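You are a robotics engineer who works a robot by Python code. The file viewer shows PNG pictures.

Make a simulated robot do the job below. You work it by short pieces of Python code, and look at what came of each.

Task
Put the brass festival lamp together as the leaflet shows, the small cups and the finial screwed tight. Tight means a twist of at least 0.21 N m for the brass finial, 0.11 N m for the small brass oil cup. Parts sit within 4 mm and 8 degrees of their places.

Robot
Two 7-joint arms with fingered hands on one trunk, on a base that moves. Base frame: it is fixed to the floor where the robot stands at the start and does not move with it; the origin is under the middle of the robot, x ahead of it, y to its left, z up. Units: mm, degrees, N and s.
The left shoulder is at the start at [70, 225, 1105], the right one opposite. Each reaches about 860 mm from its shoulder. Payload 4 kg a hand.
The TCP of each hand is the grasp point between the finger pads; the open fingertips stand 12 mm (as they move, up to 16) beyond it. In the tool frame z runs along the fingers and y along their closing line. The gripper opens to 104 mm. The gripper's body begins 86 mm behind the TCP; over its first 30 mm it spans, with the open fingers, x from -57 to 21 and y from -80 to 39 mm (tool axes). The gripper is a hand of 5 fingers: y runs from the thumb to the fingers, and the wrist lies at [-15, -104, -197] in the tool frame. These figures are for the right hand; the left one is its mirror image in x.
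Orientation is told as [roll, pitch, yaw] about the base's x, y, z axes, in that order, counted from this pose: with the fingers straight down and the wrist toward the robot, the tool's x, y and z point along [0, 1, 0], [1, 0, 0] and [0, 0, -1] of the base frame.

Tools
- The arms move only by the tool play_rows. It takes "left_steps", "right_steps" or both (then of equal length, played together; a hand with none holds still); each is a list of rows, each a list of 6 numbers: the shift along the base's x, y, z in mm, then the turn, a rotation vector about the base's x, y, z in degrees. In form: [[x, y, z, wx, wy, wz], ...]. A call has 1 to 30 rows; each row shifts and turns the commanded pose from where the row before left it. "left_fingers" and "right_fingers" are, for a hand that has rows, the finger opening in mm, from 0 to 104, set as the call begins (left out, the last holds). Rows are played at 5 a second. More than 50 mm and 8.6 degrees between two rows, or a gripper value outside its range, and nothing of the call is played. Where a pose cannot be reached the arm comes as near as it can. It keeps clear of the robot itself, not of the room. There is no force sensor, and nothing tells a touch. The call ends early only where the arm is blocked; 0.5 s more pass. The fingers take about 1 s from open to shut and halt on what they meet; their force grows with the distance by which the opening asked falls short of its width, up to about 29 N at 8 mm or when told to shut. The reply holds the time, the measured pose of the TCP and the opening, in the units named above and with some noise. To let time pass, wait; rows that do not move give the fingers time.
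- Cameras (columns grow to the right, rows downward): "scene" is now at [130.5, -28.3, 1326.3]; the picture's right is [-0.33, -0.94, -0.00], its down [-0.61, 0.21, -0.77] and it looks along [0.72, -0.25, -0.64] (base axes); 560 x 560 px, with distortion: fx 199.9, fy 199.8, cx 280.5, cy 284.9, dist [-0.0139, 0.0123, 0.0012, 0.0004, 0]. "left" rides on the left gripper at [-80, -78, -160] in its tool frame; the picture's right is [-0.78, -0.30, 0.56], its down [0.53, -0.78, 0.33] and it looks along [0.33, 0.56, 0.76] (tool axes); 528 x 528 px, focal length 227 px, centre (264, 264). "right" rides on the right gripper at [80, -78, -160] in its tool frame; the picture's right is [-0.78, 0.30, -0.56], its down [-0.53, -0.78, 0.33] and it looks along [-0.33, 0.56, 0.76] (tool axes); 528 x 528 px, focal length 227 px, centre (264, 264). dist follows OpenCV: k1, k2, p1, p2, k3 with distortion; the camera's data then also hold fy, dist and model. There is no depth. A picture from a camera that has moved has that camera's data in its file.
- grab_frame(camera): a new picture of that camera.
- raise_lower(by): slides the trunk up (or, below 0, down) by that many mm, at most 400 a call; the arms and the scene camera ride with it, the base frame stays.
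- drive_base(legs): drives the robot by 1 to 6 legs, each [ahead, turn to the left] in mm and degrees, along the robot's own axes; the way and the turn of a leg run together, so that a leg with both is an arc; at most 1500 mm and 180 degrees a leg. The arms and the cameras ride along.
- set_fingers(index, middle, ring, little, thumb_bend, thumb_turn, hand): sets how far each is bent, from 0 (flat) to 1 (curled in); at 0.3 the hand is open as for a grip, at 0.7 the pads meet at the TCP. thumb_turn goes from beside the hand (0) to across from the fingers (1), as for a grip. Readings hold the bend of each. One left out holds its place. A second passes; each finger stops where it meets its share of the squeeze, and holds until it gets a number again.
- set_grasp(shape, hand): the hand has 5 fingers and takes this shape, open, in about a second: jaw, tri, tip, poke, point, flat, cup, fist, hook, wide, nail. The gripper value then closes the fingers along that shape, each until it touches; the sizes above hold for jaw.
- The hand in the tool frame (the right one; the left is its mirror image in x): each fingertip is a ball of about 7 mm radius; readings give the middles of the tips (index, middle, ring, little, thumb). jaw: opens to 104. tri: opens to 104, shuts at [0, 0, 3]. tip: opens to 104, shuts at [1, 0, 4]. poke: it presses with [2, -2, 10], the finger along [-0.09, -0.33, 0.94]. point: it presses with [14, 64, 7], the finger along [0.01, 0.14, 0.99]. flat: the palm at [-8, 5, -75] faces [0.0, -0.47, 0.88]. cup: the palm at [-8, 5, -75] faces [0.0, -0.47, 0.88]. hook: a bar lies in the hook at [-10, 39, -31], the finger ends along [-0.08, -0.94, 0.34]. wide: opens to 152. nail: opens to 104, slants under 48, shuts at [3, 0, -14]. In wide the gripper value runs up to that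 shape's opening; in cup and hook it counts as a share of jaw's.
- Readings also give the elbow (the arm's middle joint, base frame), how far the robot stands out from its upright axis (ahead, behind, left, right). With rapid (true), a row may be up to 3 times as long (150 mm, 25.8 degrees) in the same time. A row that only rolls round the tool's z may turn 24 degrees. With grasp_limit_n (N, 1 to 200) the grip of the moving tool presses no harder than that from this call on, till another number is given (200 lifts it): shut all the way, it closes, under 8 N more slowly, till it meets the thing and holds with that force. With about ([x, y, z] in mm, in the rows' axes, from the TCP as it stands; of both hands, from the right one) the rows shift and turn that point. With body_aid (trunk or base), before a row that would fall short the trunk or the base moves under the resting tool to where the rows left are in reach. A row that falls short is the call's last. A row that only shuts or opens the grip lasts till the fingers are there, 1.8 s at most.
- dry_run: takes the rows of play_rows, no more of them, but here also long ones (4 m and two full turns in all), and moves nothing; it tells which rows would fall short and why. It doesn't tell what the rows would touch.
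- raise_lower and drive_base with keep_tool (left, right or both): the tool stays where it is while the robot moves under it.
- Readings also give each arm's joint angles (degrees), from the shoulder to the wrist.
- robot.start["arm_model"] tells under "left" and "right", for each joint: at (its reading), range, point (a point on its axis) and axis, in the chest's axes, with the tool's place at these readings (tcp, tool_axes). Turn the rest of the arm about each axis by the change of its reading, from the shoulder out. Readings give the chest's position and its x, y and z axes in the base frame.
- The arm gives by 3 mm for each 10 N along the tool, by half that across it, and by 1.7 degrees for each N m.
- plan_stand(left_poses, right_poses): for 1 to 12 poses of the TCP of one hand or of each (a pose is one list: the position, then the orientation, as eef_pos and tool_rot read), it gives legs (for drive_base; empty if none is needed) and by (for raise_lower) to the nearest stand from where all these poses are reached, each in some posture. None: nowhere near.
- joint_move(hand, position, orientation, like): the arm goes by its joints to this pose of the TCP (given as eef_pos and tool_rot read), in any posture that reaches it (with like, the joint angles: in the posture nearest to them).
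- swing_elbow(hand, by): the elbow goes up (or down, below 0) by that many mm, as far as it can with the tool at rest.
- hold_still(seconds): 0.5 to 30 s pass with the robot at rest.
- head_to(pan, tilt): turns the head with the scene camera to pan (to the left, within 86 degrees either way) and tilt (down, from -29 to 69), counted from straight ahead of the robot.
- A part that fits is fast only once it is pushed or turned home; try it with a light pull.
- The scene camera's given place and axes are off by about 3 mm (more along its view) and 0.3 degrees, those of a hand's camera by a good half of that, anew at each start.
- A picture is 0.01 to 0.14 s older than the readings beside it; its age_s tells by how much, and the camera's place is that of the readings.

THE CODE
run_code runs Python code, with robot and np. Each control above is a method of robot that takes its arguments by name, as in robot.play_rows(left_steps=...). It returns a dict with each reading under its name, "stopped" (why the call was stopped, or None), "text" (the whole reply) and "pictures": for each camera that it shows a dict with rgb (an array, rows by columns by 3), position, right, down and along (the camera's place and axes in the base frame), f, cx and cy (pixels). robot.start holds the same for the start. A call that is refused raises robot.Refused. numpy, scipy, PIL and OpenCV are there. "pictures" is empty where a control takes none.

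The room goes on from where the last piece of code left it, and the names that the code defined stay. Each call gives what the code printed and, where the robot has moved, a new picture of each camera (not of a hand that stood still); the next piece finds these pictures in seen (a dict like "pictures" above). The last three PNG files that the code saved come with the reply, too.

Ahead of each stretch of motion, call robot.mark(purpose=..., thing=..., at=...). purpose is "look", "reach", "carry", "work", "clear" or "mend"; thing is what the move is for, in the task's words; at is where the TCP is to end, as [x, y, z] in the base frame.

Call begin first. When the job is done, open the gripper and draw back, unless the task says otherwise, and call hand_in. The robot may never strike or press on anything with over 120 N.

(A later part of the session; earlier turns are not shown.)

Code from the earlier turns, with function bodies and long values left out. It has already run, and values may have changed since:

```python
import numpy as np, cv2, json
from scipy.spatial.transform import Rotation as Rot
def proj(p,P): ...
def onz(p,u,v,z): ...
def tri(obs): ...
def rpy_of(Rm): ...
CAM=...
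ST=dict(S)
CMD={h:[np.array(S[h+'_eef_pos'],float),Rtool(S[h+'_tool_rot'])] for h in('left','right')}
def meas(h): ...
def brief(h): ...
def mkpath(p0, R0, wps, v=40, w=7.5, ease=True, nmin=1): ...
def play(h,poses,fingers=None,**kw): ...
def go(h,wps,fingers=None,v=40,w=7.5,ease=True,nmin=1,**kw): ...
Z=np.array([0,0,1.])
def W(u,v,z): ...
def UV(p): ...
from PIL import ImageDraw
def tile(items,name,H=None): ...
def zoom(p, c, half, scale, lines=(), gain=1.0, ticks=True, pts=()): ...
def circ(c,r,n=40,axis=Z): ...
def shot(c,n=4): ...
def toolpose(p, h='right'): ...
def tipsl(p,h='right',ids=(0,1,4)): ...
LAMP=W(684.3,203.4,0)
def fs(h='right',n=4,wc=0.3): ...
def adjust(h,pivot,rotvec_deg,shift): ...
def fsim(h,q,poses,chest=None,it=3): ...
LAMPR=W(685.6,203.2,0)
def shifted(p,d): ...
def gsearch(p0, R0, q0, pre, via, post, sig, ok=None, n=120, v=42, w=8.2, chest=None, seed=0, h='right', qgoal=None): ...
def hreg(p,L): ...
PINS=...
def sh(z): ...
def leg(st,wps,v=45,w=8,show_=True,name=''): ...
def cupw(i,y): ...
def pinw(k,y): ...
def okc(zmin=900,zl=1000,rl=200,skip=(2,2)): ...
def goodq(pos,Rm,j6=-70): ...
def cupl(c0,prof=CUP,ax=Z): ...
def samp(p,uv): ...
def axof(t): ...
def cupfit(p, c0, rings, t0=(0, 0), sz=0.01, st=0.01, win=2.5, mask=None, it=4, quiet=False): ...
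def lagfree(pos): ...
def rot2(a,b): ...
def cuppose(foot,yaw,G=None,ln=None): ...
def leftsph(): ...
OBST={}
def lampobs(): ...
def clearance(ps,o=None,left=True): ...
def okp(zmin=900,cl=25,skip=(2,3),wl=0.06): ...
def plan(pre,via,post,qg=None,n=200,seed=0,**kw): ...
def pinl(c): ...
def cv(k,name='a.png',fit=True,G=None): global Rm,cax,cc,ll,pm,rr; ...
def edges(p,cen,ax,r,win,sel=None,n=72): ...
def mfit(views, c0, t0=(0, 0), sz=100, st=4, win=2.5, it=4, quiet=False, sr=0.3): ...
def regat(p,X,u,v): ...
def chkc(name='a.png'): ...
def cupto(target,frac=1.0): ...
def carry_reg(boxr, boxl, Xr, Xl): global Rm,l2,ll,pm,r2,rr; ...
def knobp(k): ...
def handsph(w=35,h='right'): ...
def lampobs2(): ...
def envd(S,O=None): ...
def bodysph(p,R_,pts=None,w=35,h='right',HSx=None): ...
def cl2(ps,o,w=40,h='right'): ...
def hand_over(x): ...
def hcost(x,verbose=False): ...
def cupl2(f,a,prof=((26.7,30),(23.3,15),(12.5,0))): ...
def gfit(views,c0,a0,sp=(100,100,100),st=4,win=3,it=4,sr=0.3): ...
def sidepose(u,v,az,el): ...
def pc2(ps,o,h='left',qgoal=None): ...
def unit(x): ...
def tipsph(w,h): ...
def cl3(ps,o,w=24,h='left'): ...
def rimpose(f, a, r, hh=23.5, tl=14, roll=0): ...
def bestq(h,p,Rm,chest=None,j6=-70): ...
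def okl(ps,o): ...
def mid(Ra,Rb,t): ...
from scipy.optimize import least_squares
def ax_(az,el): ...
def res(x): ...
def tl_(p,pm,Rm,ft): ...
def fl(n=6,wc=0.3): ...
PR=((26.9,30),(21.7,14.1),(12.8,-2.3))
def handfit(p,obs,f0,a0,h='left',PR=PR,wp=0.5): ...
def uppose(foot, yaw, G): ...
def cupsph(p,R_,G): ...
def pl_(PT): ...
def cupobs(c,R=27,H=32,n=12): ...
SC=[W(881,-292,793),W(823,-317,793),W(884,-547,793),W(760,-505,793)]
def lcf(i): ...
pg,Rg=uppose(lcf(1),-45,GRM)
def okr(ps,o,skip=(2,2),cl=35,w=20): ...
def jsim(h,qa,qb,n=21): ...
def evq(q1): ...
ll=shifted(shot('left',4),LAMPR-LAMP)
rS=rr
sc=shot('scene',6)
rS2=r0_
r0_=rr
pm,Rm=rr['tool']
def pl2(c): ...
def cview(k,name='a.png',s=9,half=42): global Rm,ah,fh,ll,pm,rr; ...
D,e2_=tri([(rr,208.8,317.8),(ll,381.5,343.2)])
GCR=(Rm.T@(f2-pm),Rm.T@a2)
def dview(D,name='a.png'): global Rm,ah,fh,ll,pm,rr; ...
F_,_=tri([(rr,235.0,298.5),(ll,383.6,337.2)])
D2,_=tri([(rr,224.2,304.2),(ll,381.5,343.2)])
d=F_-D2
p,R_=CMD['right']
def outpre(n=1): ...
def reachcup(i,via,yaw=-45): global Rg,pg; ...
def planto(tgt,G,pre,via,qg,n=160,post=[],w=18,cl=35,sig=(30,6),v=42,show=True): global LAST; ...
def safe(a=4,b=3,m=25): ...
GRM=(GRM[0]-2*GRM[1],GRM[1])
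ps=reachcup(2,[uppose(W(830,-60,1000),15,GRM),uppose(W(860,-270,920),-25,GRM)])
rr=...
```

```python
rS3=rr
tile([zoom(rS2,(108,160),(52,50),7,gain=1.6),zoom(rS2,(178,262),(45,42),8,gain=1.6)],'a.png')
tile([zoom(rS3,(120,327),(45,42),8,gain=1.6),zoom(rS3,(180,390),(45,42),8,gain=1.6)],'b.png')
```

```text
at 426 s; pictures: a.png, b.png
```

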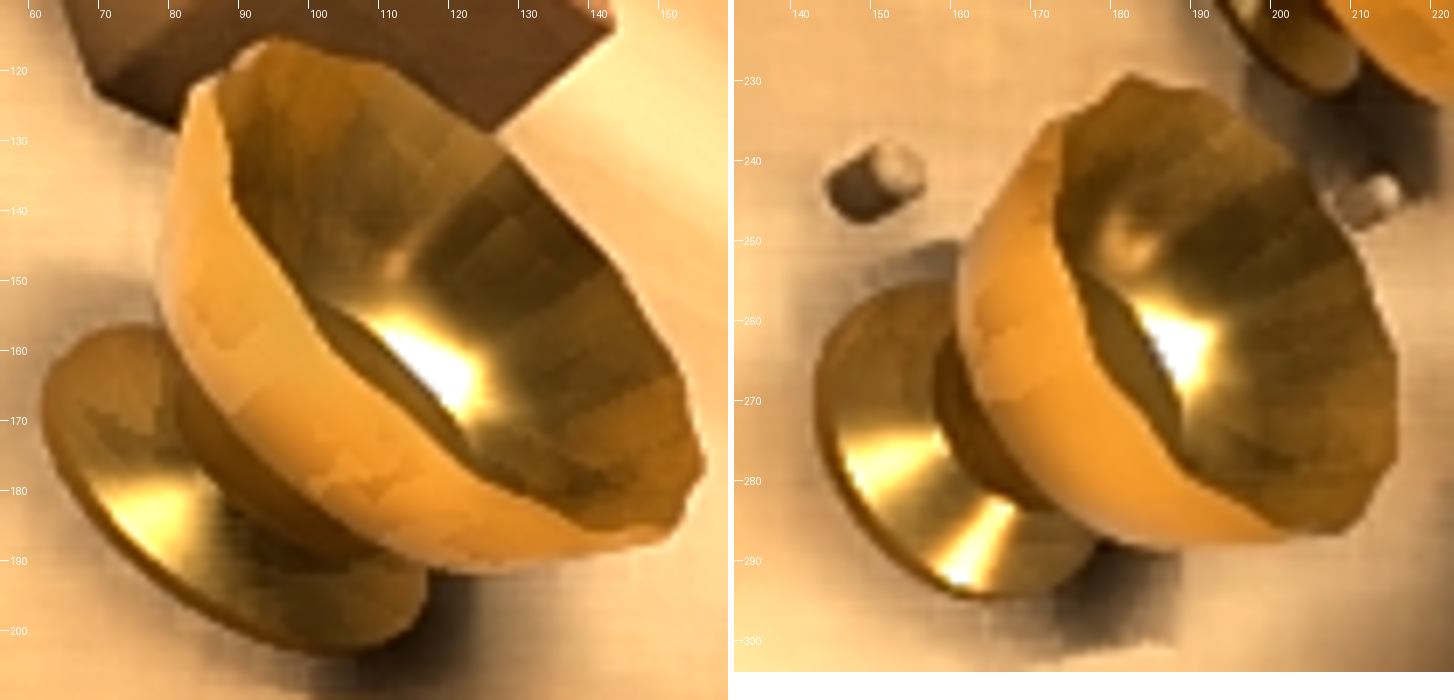

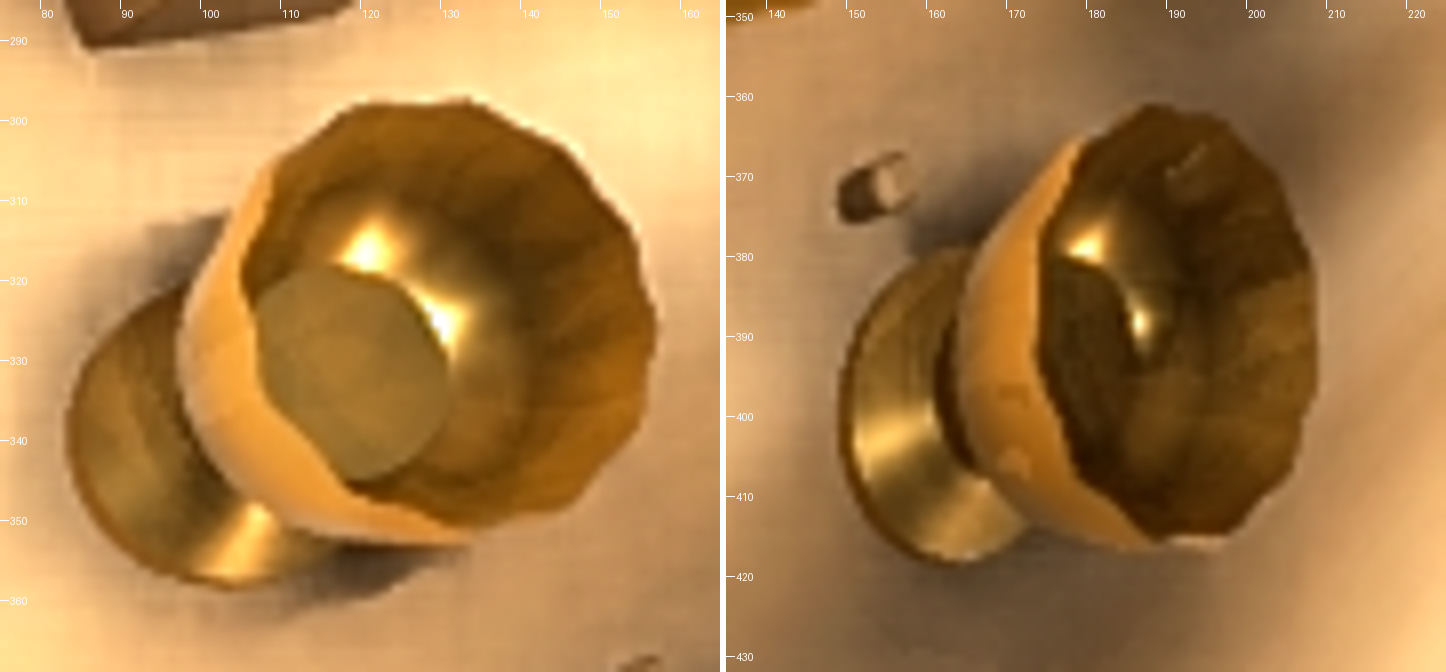

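```python
OB={0:[(rS2,0,[(95,115.7),(111,119.3),(129,131.5),(144,148),(153.5,163),(156.5,177),(150,186.5),(138,185.5),(123,177),(103,159),(89.5,139),(87,122)]),(rS2,1,[(62,168),(72,156.5),(75,189.5),(90,200),(105,203.7),(117,195)]),
 (rS3,0,[(120,298),(133,297.5),(146,304),(154,314),(157,326),(155,339),(146,348.5),(134,351),(118,345),(108,335),(105,320),(109.5,306)]),(rS3,1,[(83,338),(88,326.5),(90,352.5),(104,359),(97,320.5)]),(rS3,2,[(115,318.2),(131,332),(126,322),(126,341.5),(107.5,323)]),
 (rS,0,[(42,182.5),(58,182),(75,187),(91,199),(100,212),(102,223),(96,234),(82,236.7),(64,232.5),(45,222),(34,207),(32,192)]),(rS,1,[(16,224),(24,213),(28,241),(52,248.7),(65,245)]),(rS,2,[(50,206.6),(39,213),(74,223),(63,212),(69,232.5)])],
 1:[(rS2,0,[(183,229.3),(192,231.5),(203,241),(211.5,252),(216,265),(215.7,277),(209,286.5),(200,285),(189,278.5),(178,265),(173,249),(174.3,235)]),(rS2,1,[(143,268),(149,258.5),(150,287),(165,295),(176,290.5)]),
 (rS3,0,[(188,361),(197,363),(204,372),(208,383),(209,394),(206,406),(198,414.3),(188,415),(179,407),(174,393),(174,378),(179.5,366)]),(rS3,1,[(149,399),(154,384),(153,412),(164,418.5),(163,379)]),
 (rS,0,[(126,268),(137,268.3),(147,274),(156,283),(160,295),(158.5,305),(151,315.5),(138,317.3),(125,312),(115,303),(112,289),(115,275)]),(rS,1,[(91.3,303),(97,291.5),(96,316),(111,323.2)]),(rS,2,[(120,287),(136.3,301),(131,291),(130,311),(113,292)])]}
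def rs_(y):
    out=[]
    for i in(0,1):
        c=W(y[2*i],y[2*i+1],0)
        for p,j,pts in OB[i]:
            for q in pts:out.append(np.linalg.norm((onz(p,*q,y[4+j])-c)[:2])-y[7+j])
    return out
o_=least_squares(rs_,[881,-292,823,-317,822,791,808,17,13,8]);print(o_.x.round(1),np.std(o_.fun).round(2));SCF=o_.x.copy()
```

```text
[ 887.9 -292.6  831.1 -318.1  818.9  791.3  804.1   17.8   13.3    8.9] 0.4
at 426 s; pictures: none, as the robot has not moved
```

```python
SC[0]=W(887.9,-292.6,791);SC[1]=W(831.1,-318.1,791)
for i in(0,1):OBST['sc%d'%i]=cupobs(SC[i],19,29,10)
OBST.pop('lc2',None);q0=np.array(ST['right_joint angles']);cs={}
for yaw in(-60,-52,-45,-38,-30):
    pz=uppose(lcf(2),yaw,GRM);oz=fsim('right',q0,[pz]*3)[-1:];cs[yaw]=cl3([pz],oz,22,'right')[0,0];print(yaw,cl3([pz],oz,22,'right').T,oz[0][0].round())
yaw=-45 if cs[-45]>=9 else max(cs,key=cs.get);print(yaw)
def pickcup(i,yaw):
    global GCR,rr,pm,Rm,r0_
    pg,Rg=uppose(lcf(i),yaw,GRM);robot.mark(purpose='reach',thing='large oil cup',at=[float(v) for v in pg])
    go('right',[(pg+14*Z,Rg,22),(pg,Rg,9)],v=20)
    play('right',[tuple(CMD['right'])],fingers=0,grasp_limit_n=12);brief('right')
    r0_=fs('right',4);pm,Rm=r0_['tool'];GCR=(Rm.T@(lcf(i)-pm),Rm.T@Z);OBST.pop('lc%d'%i,None)
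    robot.mark(purpose='carry',thing='large oil cup',at=[float(v) for v in pg+35*Z])
    go('right',[(pg+35*Z,Rg)],v=11);rr=fs('right',6);pm,Rm=rr['tool'];print(np.round(ST['right_fingertips'],1)[[0,4]].tolist())
    tile([zoom(r0_,(252,285),(38,36),10,gain=1.6),zoom(rr,(252,285),(38,36),10,gain=1.6,lines=cupl2(pm+Rm@GCR[0],Rm@GCR[1],PR))],'a.png')
if cs[yaw]>=7:pickcup(2,yaw)
```

```text
-60 [[  3.  79. 517.  19.]] [  9.  18.  21.  62. -54. -80.  78.]
-52 [[  0.  79. 523.  19.]] [  2.  18.  20.  69. -52. -75.  75.]
-45 [[ -0.  86. 531.  19.]] [ -3.  19.  19.  74. -50. -70.  73.]
-38 [[  1.  99. 541.  19.]] [ -8.  20.  19.  78. -48. -64.  72.]
-30 [[  3. 119. 542.  19.]] [-14.  21.  19.  82. -46. -57.  71.]
-60
at 426 s; pictures: none, as the robot has not moved
```

```python
H=tipsph(22,'right');O=lampobs2()
def gof(pitch,roll,hh=22.5):
    p,R_=rimpose(np.zeros(3),Z,-np.array([1.,0,0]),hh=hh,tl=pitch,roll=roll);p=p+np.array([1.0,0,0])*0.5;return (R_.T@(-p),R_.T@Z)
print(gof(26,-21),GRM)
for pitch,roll in((26,-21),(20,-21),(15,-21),(20,-14),(15,-14)):
  G_=gof(pitch,roll)
  for yaw in(-60,-45,-30,-20):
    pz=uppose(lcf(2),yaw,G_);S_=np.c_[pz[0]+H[:,:3]@pz[1].T,H[:,3]];d=envd(S_,O)[0];j=d.argmin();oz=fsim('right',q0,[pz]*3)[-1]
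    print(pitch,roll,yaw,round(d[j]),H[j].round(),oz[0].round(),round(oz[2],1))
```

```text
(array([11. , 11.7, 31.9]), array([-0.3,  0.4, -0.8])) (array([12.6, 10.9, 31.9]), array([-0.3,  0.4, -0.8]))
26 -21 -60 3 [  0. -28. -20.  10.] [  9.  18.  21.  62. -54. -79.  78.] 0.0
26 -21 -45 -1 [  0. -28. -20.  10.] [ -3.  19.  20.  74. -49. -70.  73.] 0.0
26 -21 -30 2 [  0. -30. -31.  13.] [-13.  21.  19.  82. -45. -57.  70.] 0.0
26 -21 -20 9 [  0. -30. -31.  13.] [-20.  24.  20.  85. -43. -48.  69.] 0.0
20 -21 -60 6 [  0. -28. -20.  10.] [  9.  19.  23.  65. -48. -80.  72.] 0.0
20 -21 -45 2 [  0. -28. -20.  10.] [ -2.  20.  22.  76. -42. -70.  66.] 0.0
20 -21 -30 6 [  0. -30. -31.  13.] [-13.  22.  21.  83. -36. -59.  61.] 0.0
20 -21 -20 12 [  0. -30. -31.  13.] [-19.  25.  21.  86. -32. -50.  59.] 0.0
15 -21 -60 9 [  0. -28. -20.  10.] [  9.  20.  25.  66. -43. -80.  67.] 0.0
15 -21 -45 5 [  0. -28. -20.  10.] [ -1.  20.  23.  76. -36. -71.  60.] 0.0
15 -21 -30 10 [  0. -30. -31.  13.] [-11.  23.  23.  84. -29. -60.  54.] 0.0
15 -21 -20 15 [  0. -30. -31.  13.] [-18.  26.  22.  86. -24. -52.  51.] 0.0
20 -14 -60 5 [  0. -28. -20.  10.] [  4.  18.  25.  71. -45. -75.  74.] 0.0
20 -14 -45 3 [  0. -28. -20.  10.] [ -6.  19.  24.  80. -38. -65.  68.] 0.0
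20 -14 -30 9 [  0. -30. -31.  13.] [-16.  23.  23.  86. -31. -53.  63.] 0.0
20 -14 -20 16 [  0. -30. -31.  13.] [-23.  26.  23.  87. -26. -43.  60.] 0.0
15 -14 -60 8 [  0. -28. -20.  10.] [  5.  18.  27.  72. -39. -76.  69.] 0.0
15 -14 -45 6 [  0. -28. -20.  10.] [ -5.  20.  26.  81. -32. -66.  61.] 0.0
15 -14 -30 12 [  0. -28. -20.  10.] [-15.  24.  25.  86. -23. -55.  55.] 0.0
15 -14 -20 18 [  0. -30. -31.  13.] [-22.  27.  24.  87. -16. -46.  52.] 0.0
at 426 s; pictures: none, as the robot has not moved
```

```python
GRM0=GRM;GRM=gof(21,-21)
pg,Rg=uppose(lcf(2),-20,GRM);ps=mkpath(*CMD['right'],[(pg+20*Z,Rg,22),(pg,Rg,9)],20,7.5);o=fsim('right',q0,ps);print(cl3(ps,o,22,'right'))
def pickcup(i,yaw):
    global GCR,rr,pm,Rm,r0_
    pg,Rg=uppose(lcf(i),yaw,GRM);robot.mark(purpose='reach',thing='large oil cup',at=[float(v) for v in pg])
    go('right',[(pg+20*Z,Rg,22),(pg,Rg,9)],v=20)
    play('right',[tuple(CMD['right'])],fingers=0,grasp_limit_n=12);brief('right')
    r0_=fs('right',4);pm,Rm=r0_['tool'];GCR=(Rm.T@(lcf(i)-pm),Rm.T@Z);OBST.pop('lc%d'%i,None)
    robot.mark(purpose='carry',thing='large oil cup',at=[float(v) for v in pg+35*Z])
    go('right',[(pg+35*Z,Rg)],v=11);rr=fs('right',6);pm,Rm=rr['tool'];print(np.round(ST['right_fingertips'],1)[[0,4]].tolist())
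    tile([zoom(r0_,(252,285),(38,36),10,gain=1.6),zoom(rr,(252,285),(38,36),10,gain=1.6,lines=cupl2(pm+Rm@GCR[0],Rm@GCR[1],PR))],'a.png')
if cl3(ps,o,22,'right').min()>=9:pickcup(2,-20)
```

```text
[[ 40.  34.  30.  27.  21.  15.  12.]
 [129. 138. 150. 165. 162. 157. 154.]
 [529. 533. 539. 548. 550. 551. 551.]
 [ 70.  60.  51.  42.  33.  24.  20.]]
right t 427.6 pos [761.8, -545.1, 817.9] rot [-21.2, -20.9, -31.6] w 23.6 q [-19.5, 24.7, 20.7, 86.1, -33.6, -49.4, 60.4] err [-0.4 -0.4 -0.4] [-0.1  0.2  0.1] stopped None
right t 429.1 pos [762.1, -545.7, 818.6] rot [-21.3, -21.1, -31.6] w 0.1 q [-19.6, 24.7, 20.7, 86.3, -33.6, -49.4, 60.5] err [-0.1 -1.   0.3] [-0.3  0.1  0.1] stopped None
right t 430.6 pos [762.6, -544.3, 853.1] rot [-21.2, -21.0, -31.7] w 0.1 q [-21.7, 26.1, 22.6, 93.1, -28.6, -53.8, 55.7] err [ 0.4  0.4 -0.2] [-0.2  0.1  0. ] stopped None
[[2.5, 2.8, 4.0], [0.3, -8.3, 2.4]]
at 431 s; pictures: scene, right, a.png
```

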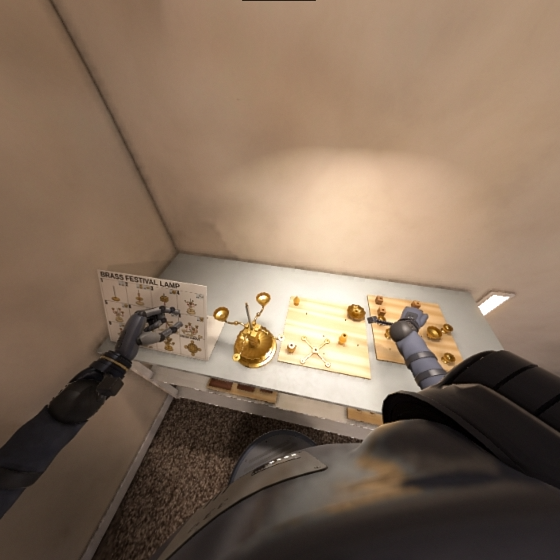

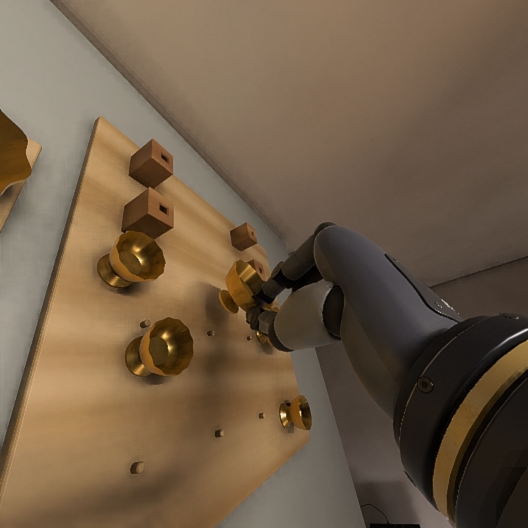

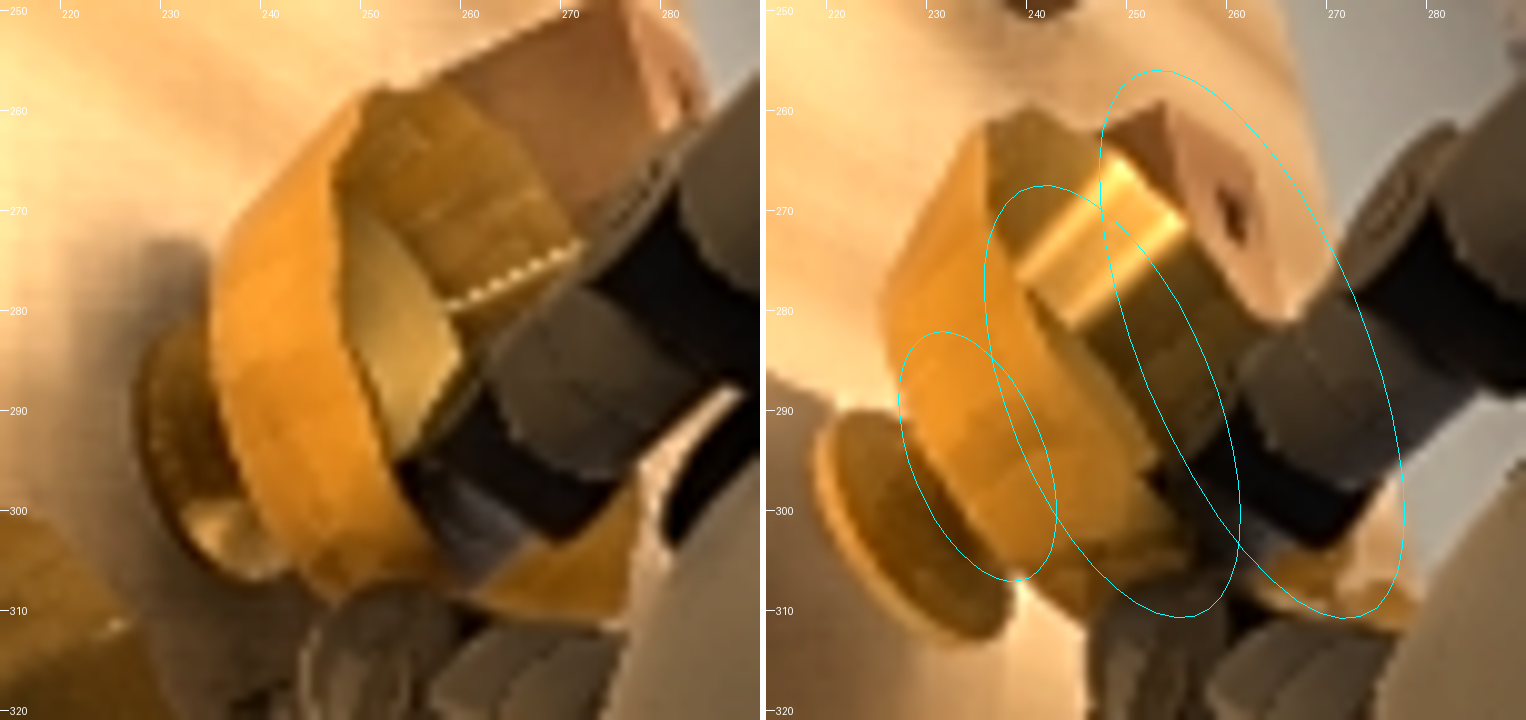

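```python
obs=[(0,(240,259.7)),(0,(235.7,262)),(0,(237,273)),(0,(243,285)),(0,(251,296)),(0,(249,264)),(0,(256,271)),(0,(262,279.5)),(1,(225.3,280)),(1,(228,291)),(1,(235,302)),(1,(245,311)),(2,(218.8,296)),(2,(223.5,290)),(2,(222,305)),(2,(229,312)),(2,(235,313.8))]
fh,ah=handfit(rr,obs,pm+Rm@np.array([13,6,31]),Rm@unit([-15,32,-45]),h='right',wp=0.3);print(UV(ah)*57.3,Rm.T@(fh-pm),Rm.T@ah*57.3);ft=np.array(ST['right_fingertips'])
for i in(0,4):
    c=pm+Rm@ft[i]-fh;print(i,round(np.linalg.norm(c-ah*(c@ah)),1),round(c@ah,1))
tile([zoom(rr,(250,288),(36,34),11,gain=1.9,lines=cupl2(fh,ah,PR)+tipsl(rr,ids=(0,4)))],'a.png')
GCR=(Rm.T@(fh-pm),Rm.T@ah);k='right'
for yaw in(30,45,60):
    pz=uppose(PINS[k]-7*Z,yaw,GCR);x_=bestq('right',*pz);print(yaw,UV(pz[0]+pz[1]@CAM['right']['p']).round(),x_[0].round(),x_[1][3].round(),cl3([pz],[x_],14,'right').T)
```

```text
res [ 0.4  0.1  0.   0.3  0.5  0.2  0.2  0.2  0.2  0.6  0.4  0.   0.1  0.5  0.2  0.2  0.3 -0.4] pinch h 22.8
[12.1  0.5 56. ] [15.1  4.4 31.8] [-13.2  30.6 -46.6]
0 18.0 24.7
4 28.6 20.6
30 [ 475.  116. 1034.] [-17.  22. -43. 128. -60. -70.  55.] [ 414. -285. 1030.] [[ 16. 222. 257. 165.]]
45 [ 477.   65. 1034.] [  0.  46. -61. 132. -49. -71.  69.] [ 549. -337. 1092.] [[ 16. 223. 262. 165.]]
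60 [ 491.   16. 1034.] [  44.   60. -108.  132.  -47.  -69.   92.] [ 669. -321. 1200.] [[ 16. 226. 266. 165.]]
at 431 s; pictures: a.png
```

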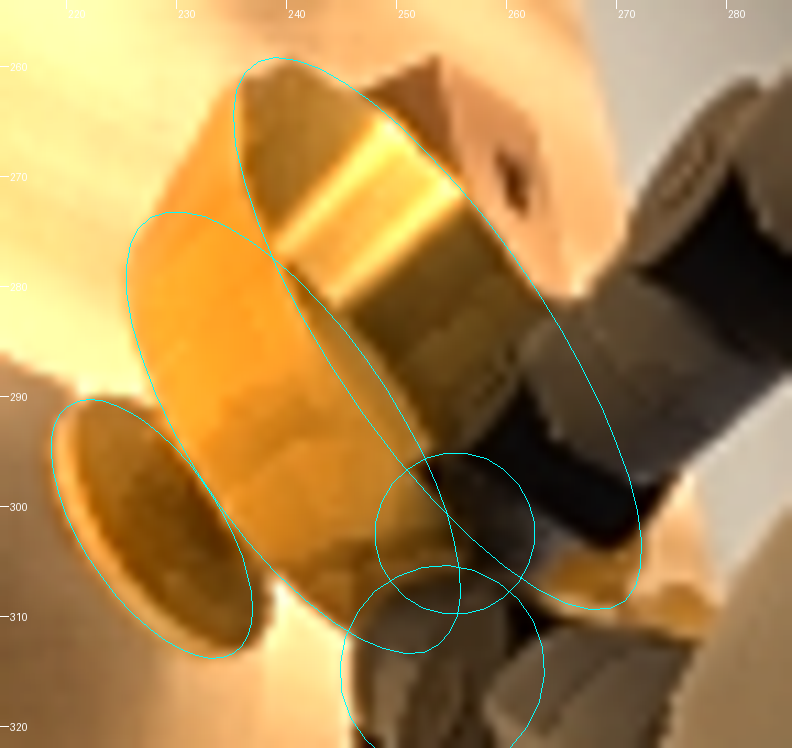

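```python
tgt=uppose(PINS[k]+W(-1,-1,16),35,GCR)
ps=planto(tgt,GCR,[],[uppose(W(850,-310,890),-12,GCR),uppose(W(760,-100,960),15,GCR)],bestq('right',*tgt)[0],post=[uppose(PINS[k]+W(8,-25,30),33,GCR)],v=38)
if safe(2,3):
    robot.mark(purpose='carry',thing='large oil cup',at=[float(v) for v in tgt[0]])
    play('right',ps);brief('right');cview(k)
```

```text
cost 112.7 rows 16
[ 857. -364.  866.] [-21. -21. -31.] [-22.  26.  22.  96. -28. -56.  54.] [ 421. -330. 1054.] 0.0
[ 849. -307.  905.] [-22. -22. -26.] [-23.  25.  19. 108. -29. -62.  50.] [ 413. -325. 1051.] 0.0
[ 822. -240.  920.] [-22. -23. -21.] [-23.  21.  12. 116. -34. -67.  48.] [ 397. -310. 1043.] 0.0
[ 795. -173.  935.] [-22. -23. -16.] [-22.  17.   3. 122. -40. -71.  46.] [ 386. -290. 1034.] 0.0
[ 768. -107.  949.] [-23. -24. -11.] [-20.  13.  -6. 126. -47. -75.  42.] [ 380. -263. 1024.] 0.0
[738. -43. 965.] [-22. -25.  -4.] [-19.  10. -16. 129. -53. -75.  40.] [ 372. -245. 1019.] 0.0
[698.   9. 984.] [-18. -28.  10.] [-24.  14. -23. 135. -53. -66.  41.] [ 359. -275. 1032.] 0.0
[660.  63. 996.] [-16. -32.  22.] [-26.  17. -31. 136. -54. -58.  42.] [ 361. -291. 1038.] 0.0
[654.  78. 987.] [-16. -32.  23.] [-25.  16. -32. 134. -56. -57.  42.] [ 361. -283. 1035.] 0.0
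[[ 40.  57.  70.  83. 106.  91.  75.  71.  76.  77.  95.  97.  81.  63.  47.  34.]
 [179. 186. 189. 193. 200. 210. 211. 198. 188. 181. 189. 209. 227. 242. 246. 239.]]
safe
right t 434.2 pos [656.2, -55.8, 986.3] rot [-15.8, -32.4, 23.0] w 0.1 q [-23.5, 17.4, -33.9, 133.6, -56.2, -58.6, 44.5] err [-0.2  2.  -0.2] [ 0.1 -0.1 -0.2] stopped None
foot-pin [-1.1  0.1 13.3] tilt [-0.1 -0.1] [[2.0, 2.4, 3.9], [0.3, -8.3, 2.4]]
at 434 s; pictures: scene, right, a.png
```

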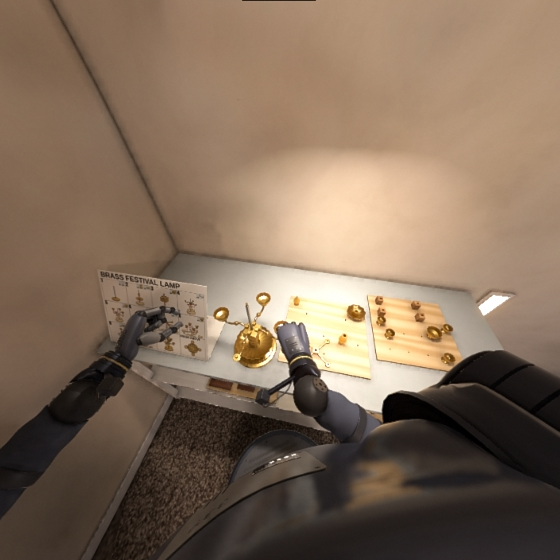

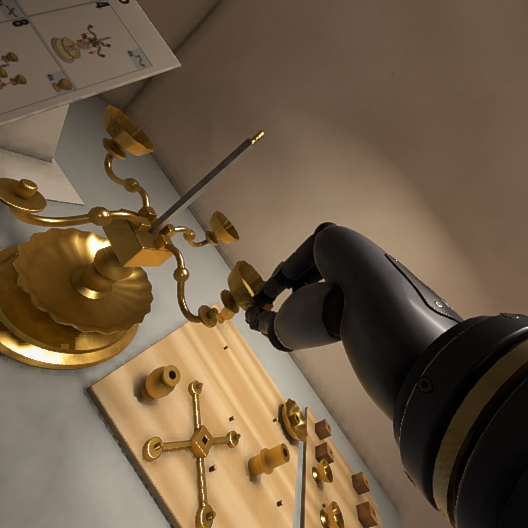

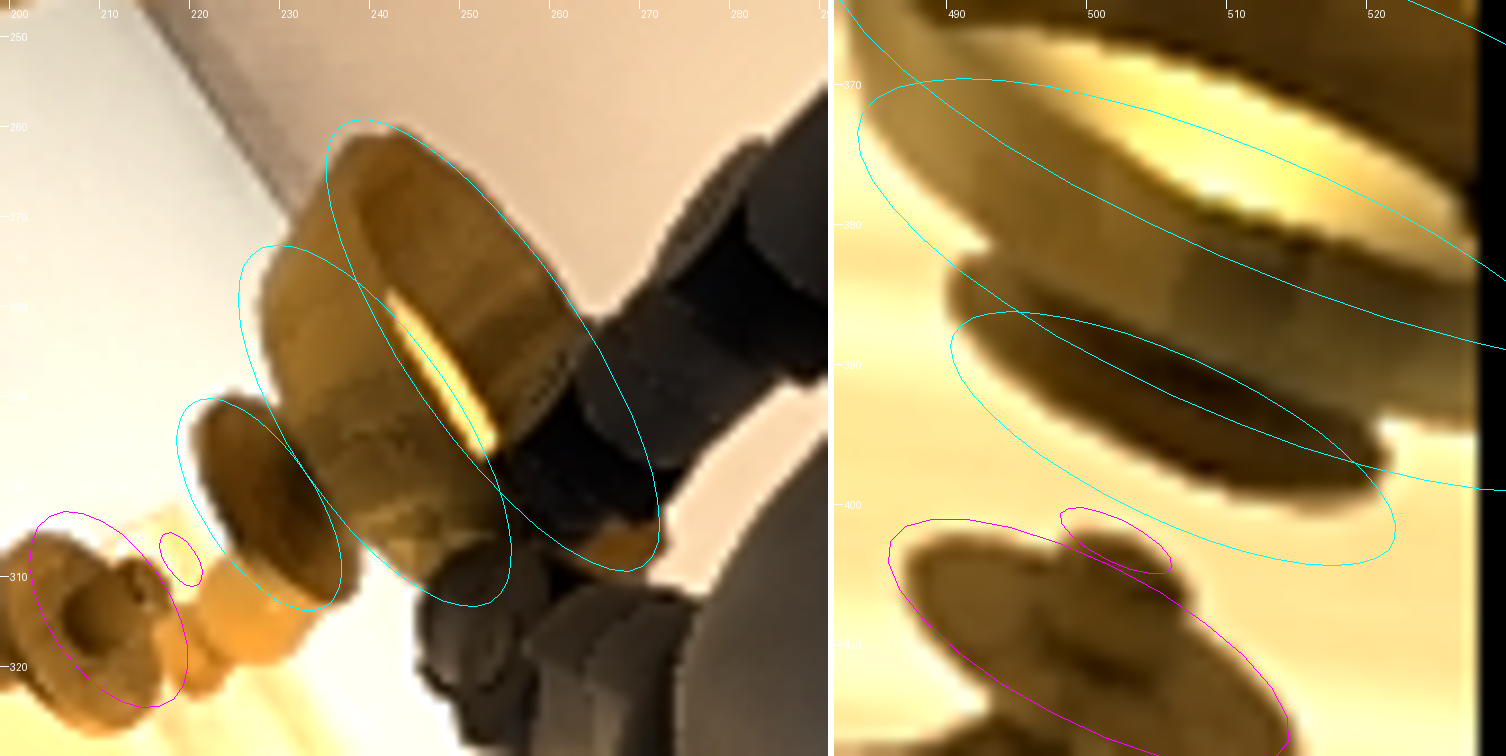

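```python
def hit(p,X,r,uv0=None,ax=None,win=2.0,sel=None,th=0.15):
    # picture position of the centre of a ring, by a 2D shift of its projection
    ax=Z if ax is None else ax;P3=circ(X,r,72,ax)[:-1];P=proj(p,P3);c=proj(p,X);sh=np.zeros(2) if uv0 is None else np.array(uv0)-P.mean(0)
    Tn=np.roll(P,-1,0)-np.roll(P,1,0);N=np.c_[Tn[:,1],-Tn[:,0]];N/=np.linalg.norm(N,axis=1)[:,None];N*=np.sign(((P-P.mean(0))*N).sum(1))[:,None];g0=0
    dd=p['position']-X;dd=unit(dd-ax*(dd@ax));cs=(P3-X)@dd/r
    for it in range(4):
        s=np.arange(-win,win+.01,.125);Q=P+sh+g0*N;col=np.sqrt(samp(p,Q[:,None]+s[None,:,None]*N[:,None]));g=np.linalg.norm(col[:,4:]-col[:,:-4],axis=2);kk=g.argmax(1);gm=g.max(1)
        ok=(kk>0)&(kk<g.shape[1]-1)&(gm>th)
        if sel is not None:ok&=(cs>=sel[0])&(cs<=sel[1])
        wv=np.clip(g-0.6*gm[:,None],0,None)*(np.abs(np.arange(g.shape[1])[None]-kk[:,None])<9);off=(wv*s[2:-2]).sum(1)/np.maximum(wv.sum(1),1e-9)
        o=least_squares(lambda y:np.r_[((N@y[:2]+y[2]-off)*np.minimum(gm,1.2))[ok],(y[2]+g0)*1.5],np.zeros(3),loss='cauchy',f_scale=0.3);sh=sh+o.x[:2];g0+=o.x[2];win=max(1.3,win*.8)
    return c+sh
def pair(X,r,u1,u2,**kw):
    a,b=hit(rr,X,r,u1,**kw),hit(ll,X,r,u2,**kw);Y,e=tri([(rr,*a),(ll,*b)]);return Y,a,b,e
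def footdisc(fu,du,k):
    global F_,D
    F_,a,b,e=pair(fh-1.5*ah,12.8,*fu,sel=(-0.35,1));D,a2_,b2,e2=pair(PINS[k]-10*Z,12.2,*du)
    print('foot',UV(F_),a,b,e,'\ndisc',UV(D),a2_,b2,e2,'\nfoot-disc',UV(F_-D))
    ims=[]
    for p,x1,x2,hf,s in((rr,a,a2_,28,14),(ll,b,b2,28,14)):
        im=zoom(p,(x1+x2)/2,hf,s,gain=1.3);dr=ImageDraw.Draw(im);c0=np.round((x1+x2)/2-hf)
        for X,r,u in((F_,12.8,x1),(D,12.2,x2)):dr.line([tuple(q) for q in (proj(p,circ(X,r,40))-proj(p,X)+u-c0)*s],fill=(0,255,255))
        ims.append(im)
    tile(ims,'a.png')
footdisc(((229.5,301.4),(505.9,391.2)),((207.8,316.4),(501,411)),k)
r2=regat(rr,F_,*hit(rr,F_,12.8,(229.5,301.4),sel=(-.35,1)));f2,a2=gfit([(r2,[(26.9,30,1,None),(21.9,14.1,.7,(0.3,1)),(12.8,-1.5,.6,None)])],F_+1.5*ah,ah,sp=(1,1,1),st=4,win=2);print(UV(a2)*57.3)
```

```text
foot [672.4  95.1 958.3] [229.9 301.5] [504.9 390.7] [[1.3, -0.4], [-0.2, 1.1]] 
disc [669.   95.4 931.6] [207.9 316.5] [500.8 411.3] [[1.3, -0.5], [-0.1, 1.1]] 
foot-disc [ 3.4 -0.3 26.6]
gfit [-0.2  0.2  0.  -1.6  0.9] n [50, 23, 57] res 0.24
[ 0.  -1.9 57.3]
at 434 s; pictures: a.png
```

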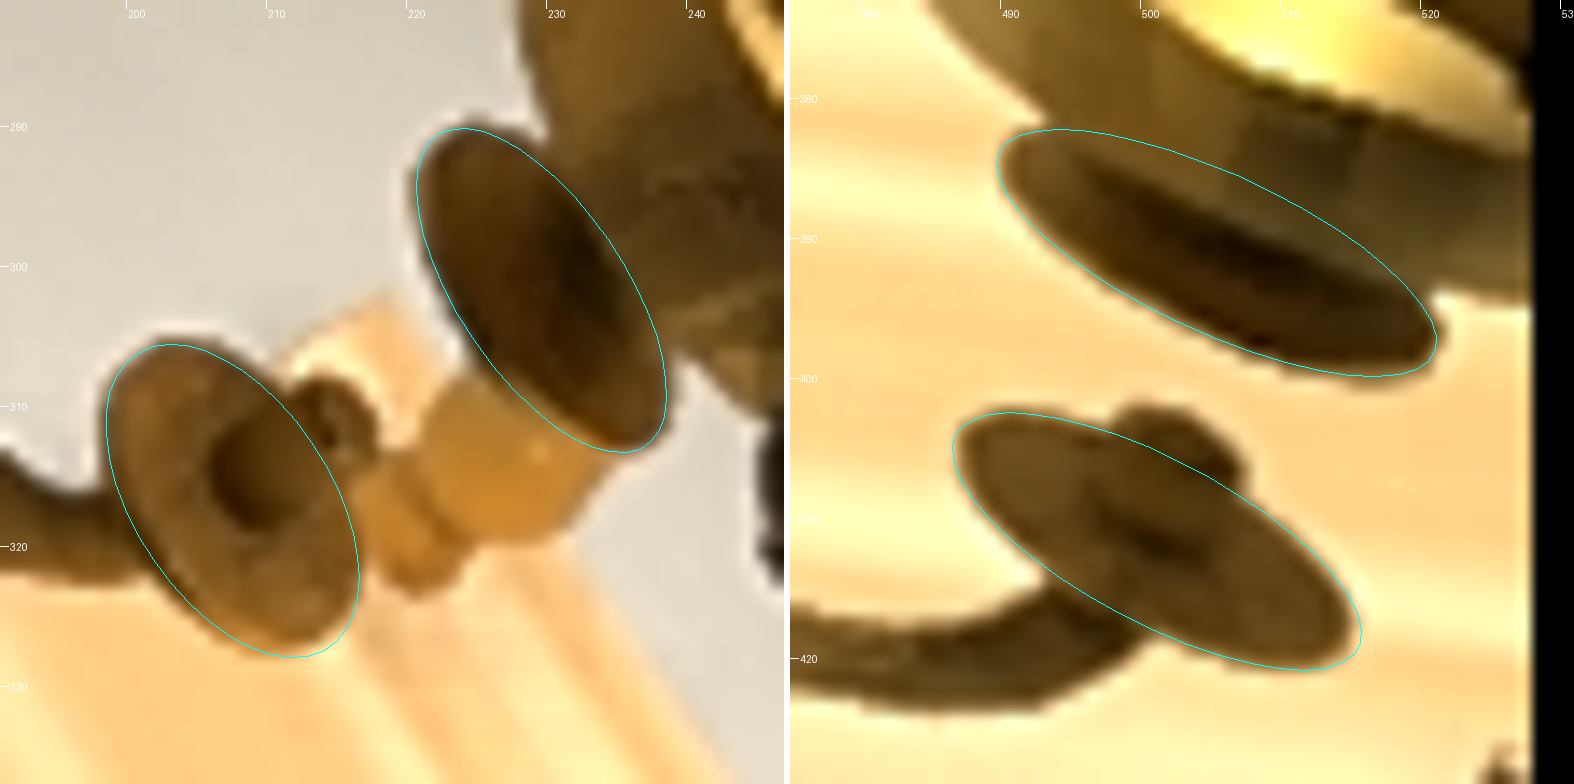

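```python
GCR=(Rm.T@(f2-pm),Rm.T@a2)
def overpin(gap=13.0):
    d=F_-D;p,R_=CMD['right'];lag=meas('right')[0]*0.5+toolpose(rr,'right')[0]*0.5-p
    tg=adjust('right',F_-lag,np.degrees(Rot.from_matrix(rot2(a2,Z)).as_rotvec())*0.6,-d+gap*Z+lag*0.9);robot.mark(purpose='carry',thing='large oil cup',at=[float(v) for v in tg[0]-12*Z])
    go('right',[(tg[0]+5*Z,tg[1]),tg],v=6)
overpin()
def refoot(k):
    global rr,ll,pm,Rm,fh,ah
    rr=fs('right',6);ll=shifted(shot('left',6),LAMPR-LAMP);pm,Rm=rr['tool'];fh,ah=pm+Rm@GCR[0],Rm@GCR[1]
    global F_,D
    D,a2_,b2,e2=pair(D,12.2,None,None,sel=(-0.3,1),win=2.5);F_,a,b,e=pair(fh-1.5*ah,12.8,None,None,sel=(-0.35,1),win=2.5)
    print('foot',UV(F_),e,'disc',UV(D),e2,'\nfoot-disc',UV(F_-D));ims=[]
    for p,x1,x2,hf,s in((rr,a,a2_,26,15),(ll,b,b2,26,15)):
        im=zoom(p,(x1+x2)/2,hf,s,gain=1.4);dr=ImageDraw.Draw(im);c0=np.round((x1+x2)/2-hf)
        for X,r,u in((F_,12.8,x1),(D,12.2,x2)):dr.line([tuple(q) for q in (proj(p,circ(X,r,40))-proj(p,X)+u-c0)*s],fill=(0,255,255))
        ims.append(im)
    tile(ims,'a.png')
refoot(k)
```

```text
right t 435.2 pos [654.3, -55.2, 973.1] rot [-16.9, -31.6, 23.7] w 0.1 q [-23.7, 16.9, -34.3, 131.3, -57.5, -58.0, 45.3] err [ 1.1 -0.3  0.2] [ 0.   0.1 -0.1] stopped None
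foot [670.5  94.9 944.9] [[1.0, -0.2], [-0.2, 0.8]] disc [669.8  95.5 930.2] [[0.9, -0.3], [-0.2, 0.8]] 
foot-disc [ 0.6 -0.7 14.7]
at 435 s; pictures: scene, right, a.png
```

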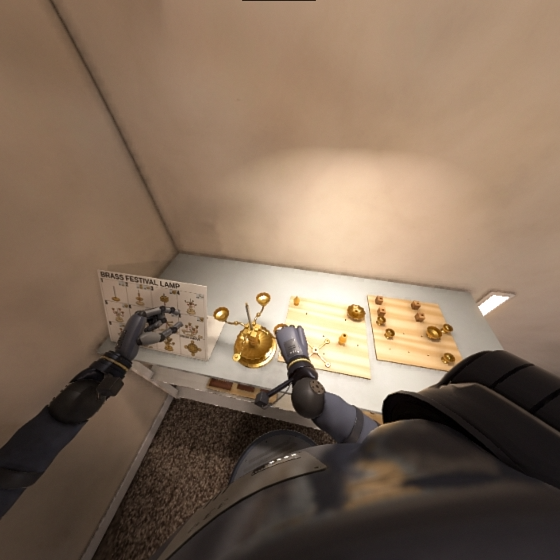

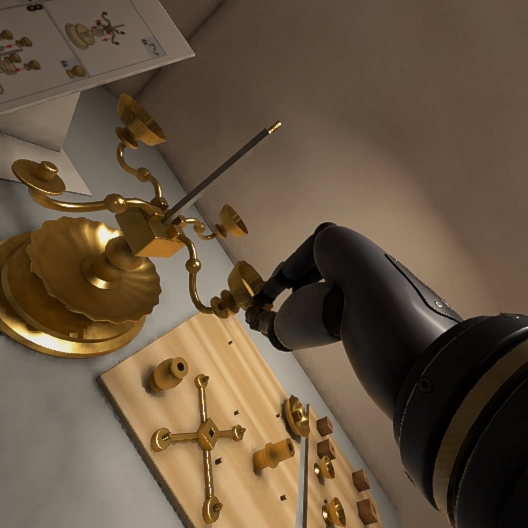

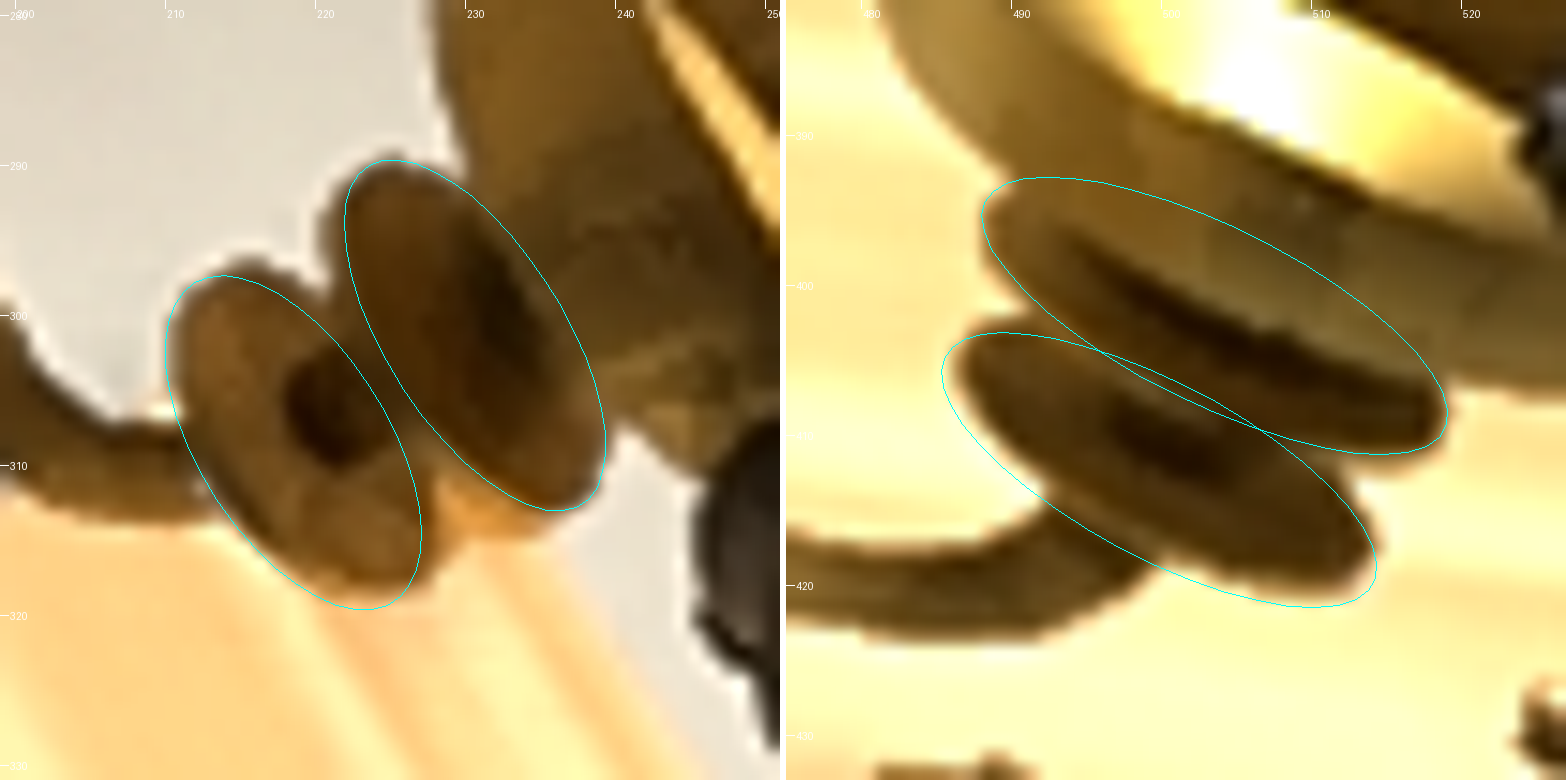

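```python
p,R_=CMD['right'];robot.mark(purpose='work',thing='large oil cup',at=[float(v) for v in p-12.5*Z])
go('right',[(p+W(-0.2,0.4,-12.5),R_)],v=2.6);dview(D)
```

```text
right t 436.8 pos [652.9, -55.2, 960.2] rot [-17.0, -31.7, 23.8] w 0.1 q [-24.3, 16.9, -34.1, 129.3, -59.0, -56.5, 47.6] err [-0.2 -0.7 -0.2] [-0.  -0.1 -0. ] stopped None
foot-disc (model) [-0.7 -0.7  1.8] [[2.0, 2.4, 3.9], [0.3, -8.3, 2.4]]
at 437 s; pictures: scene, right, a.png
```

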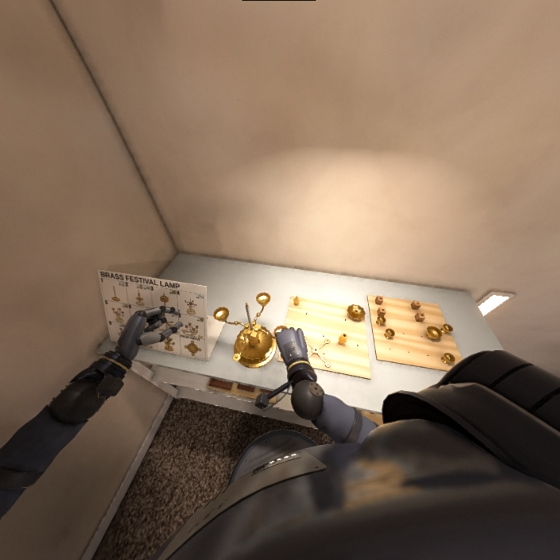

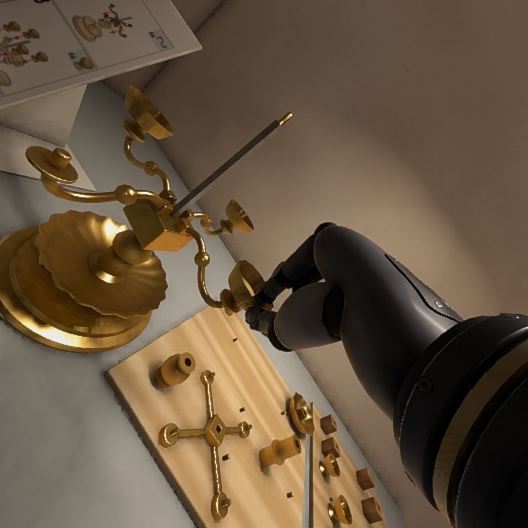

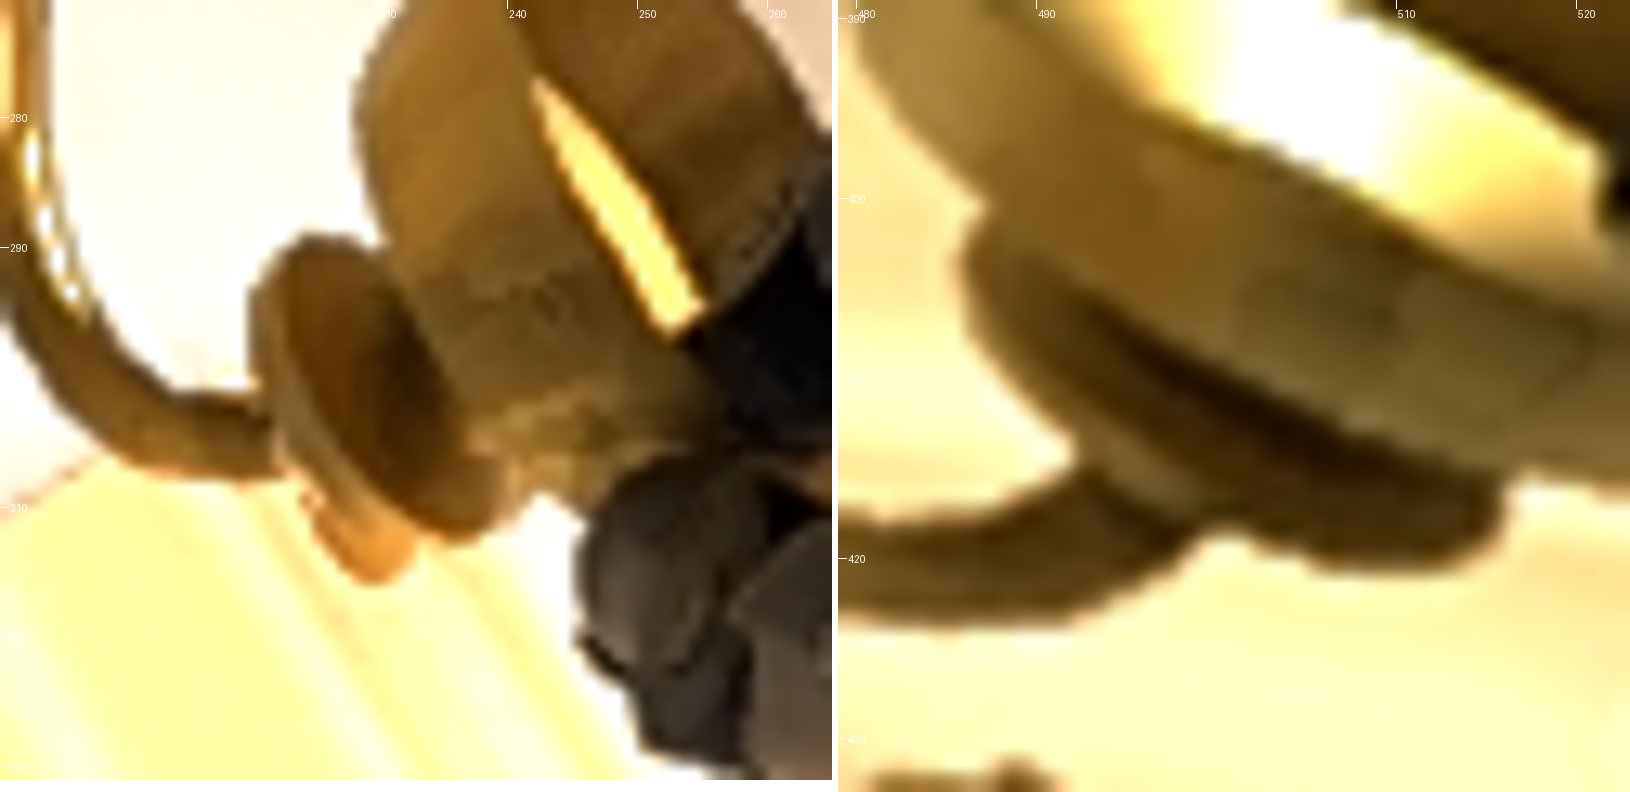

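```python
rB1=rr
robot.mark(purpose='clear',thing='large oil cup',at=[float(v) for v in CMD['right'][0]+30*Z])
play('right',[tuple(CMD['right'])],fingers=22);brief('right')
OBST['cupR']=cupobs(PINS['right']-9*Z);GRM=gof(29,-17,22)
keep=OBST.pop('lc3');pz=uppose(lcf(3),-45,GRM);x_=bestq('right',*pz);print(x_[0].round(),cl3([pz],[x_],22,'right').T);OBST['lc3']=keep
ps=reachcup(3,[uppose(W(740,-110,980),10,GRM),uppose(W(820,-340,920),-25,GRM)])
if safe():
    robot.mark(purpose='reach',thing='large oil cup',at=[float(v) for v in pg])
    play('right',ps);brief('right');rr=fs('right',6)
    tile([zoom(rr,lcf(3)+15*Z,(55,50),8,gain=1.3,lines=cupl2(lcf(3),Z,PR)+tipsl(rr,ids=(0,4)))],'a.png')
```

```text
right t 438.3 pos [653.0, -54.8, 959.7] rot [-17.0, -31.7, 23.8] w 23.0 q [-24.2, 16.8, -34.1, 129.2, -59.0, -56.5, 47.6] err [-0.1 -0.3 -0.7] [-0.  -0.1 -0. ] stopped None
[-19.  46.  -1.  73. -24. -70. 101.] [[ 39. 129. 635.  17.]]
pinch R,h 24.0 21.4
cost 154.2 rows 19
[649.  79. 965.] [-17. -32.  24.] [-24.  17. -34. 130. -59. -57.  47.] [ 366. -287. 1036.] 0.0
[638.  72. 991.] [-17. -32.  24.] [-26.  17. -35. 136. -59. -60.  43.] [ 359. -292. 1040.] 0.0
[660.  14. 990.] [-18. -31.  19.] [-31.  23. -28. 139. -56. -60.  48.] [ 362. -332. 1062.] 0.0
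[698. -59. 972.] [-19. -31.  14.] [-37.  30. -16. 137. -52. -58.  57.] [ 369. -373. 1093.] 0.0
[ 736. -132.  955.] [-20. -30.   8.] [-43.  34.  -4. 133. -48. -55.  65.] [ 375. -401. 1120.] 0.0
[ 764. -202.  945.] [-19. -30.  -5.] [-44.  33.   4. 128. -45. -58.  70.] [ 369. -400. 1120.] 0.0
[ 787. -271.  938.] [-16. -31. -23.] [-40.  30.  11. 122. -40. -64.  73.] [ 369. -385. 1104.] 0.0
[ 810. -341.  932.] [-13. -31. -40.] [-34.  29.  18. 114. -35. -70.  74.] [ 388. -368. 1085.] 0.0
[ 831. -411.  902.] [-15. -30. -51.] [-27.  30.  21. 100. -33. -71.  76.] [ 418. -359. 1076.] 0.0
[ 845. -465.  873.] [-17. -29. -57.] [-21.  33.  22.  86. -33. -68.  79.] [ 449. -352. 1072.] 0.0
[ 845. -465.  873.] [-17. -29. -57.] [-21.  33.  22.  86. -33. -68.  79.] [ 449. -352. 1072.] 0.0
[[  1.   9.  24.  36.  52.  80. 113. 107.  88.  85.  98. 118. 115. 101.  96.  92.  91.  55.  37.]
 [208. 215. 230. 240. 240. 242. 247. 254. 262. 265. 260. 254. 242. 231. 220. 210. 200. 186. 171.]]
safe
right t 442.6 pos [733.4, -626.7, 871.3] rot [-16.5, -29.2, -56.8] w 23.5 q [-21.1, 32.3, 22.0, 85.7, -33.3, -67.8, 78.7] err [ 1.3  1.3 -1.4] [ 0.1 -0.5  0.2] stopped None
at 443 s; pictures: scene, right, a.png
```

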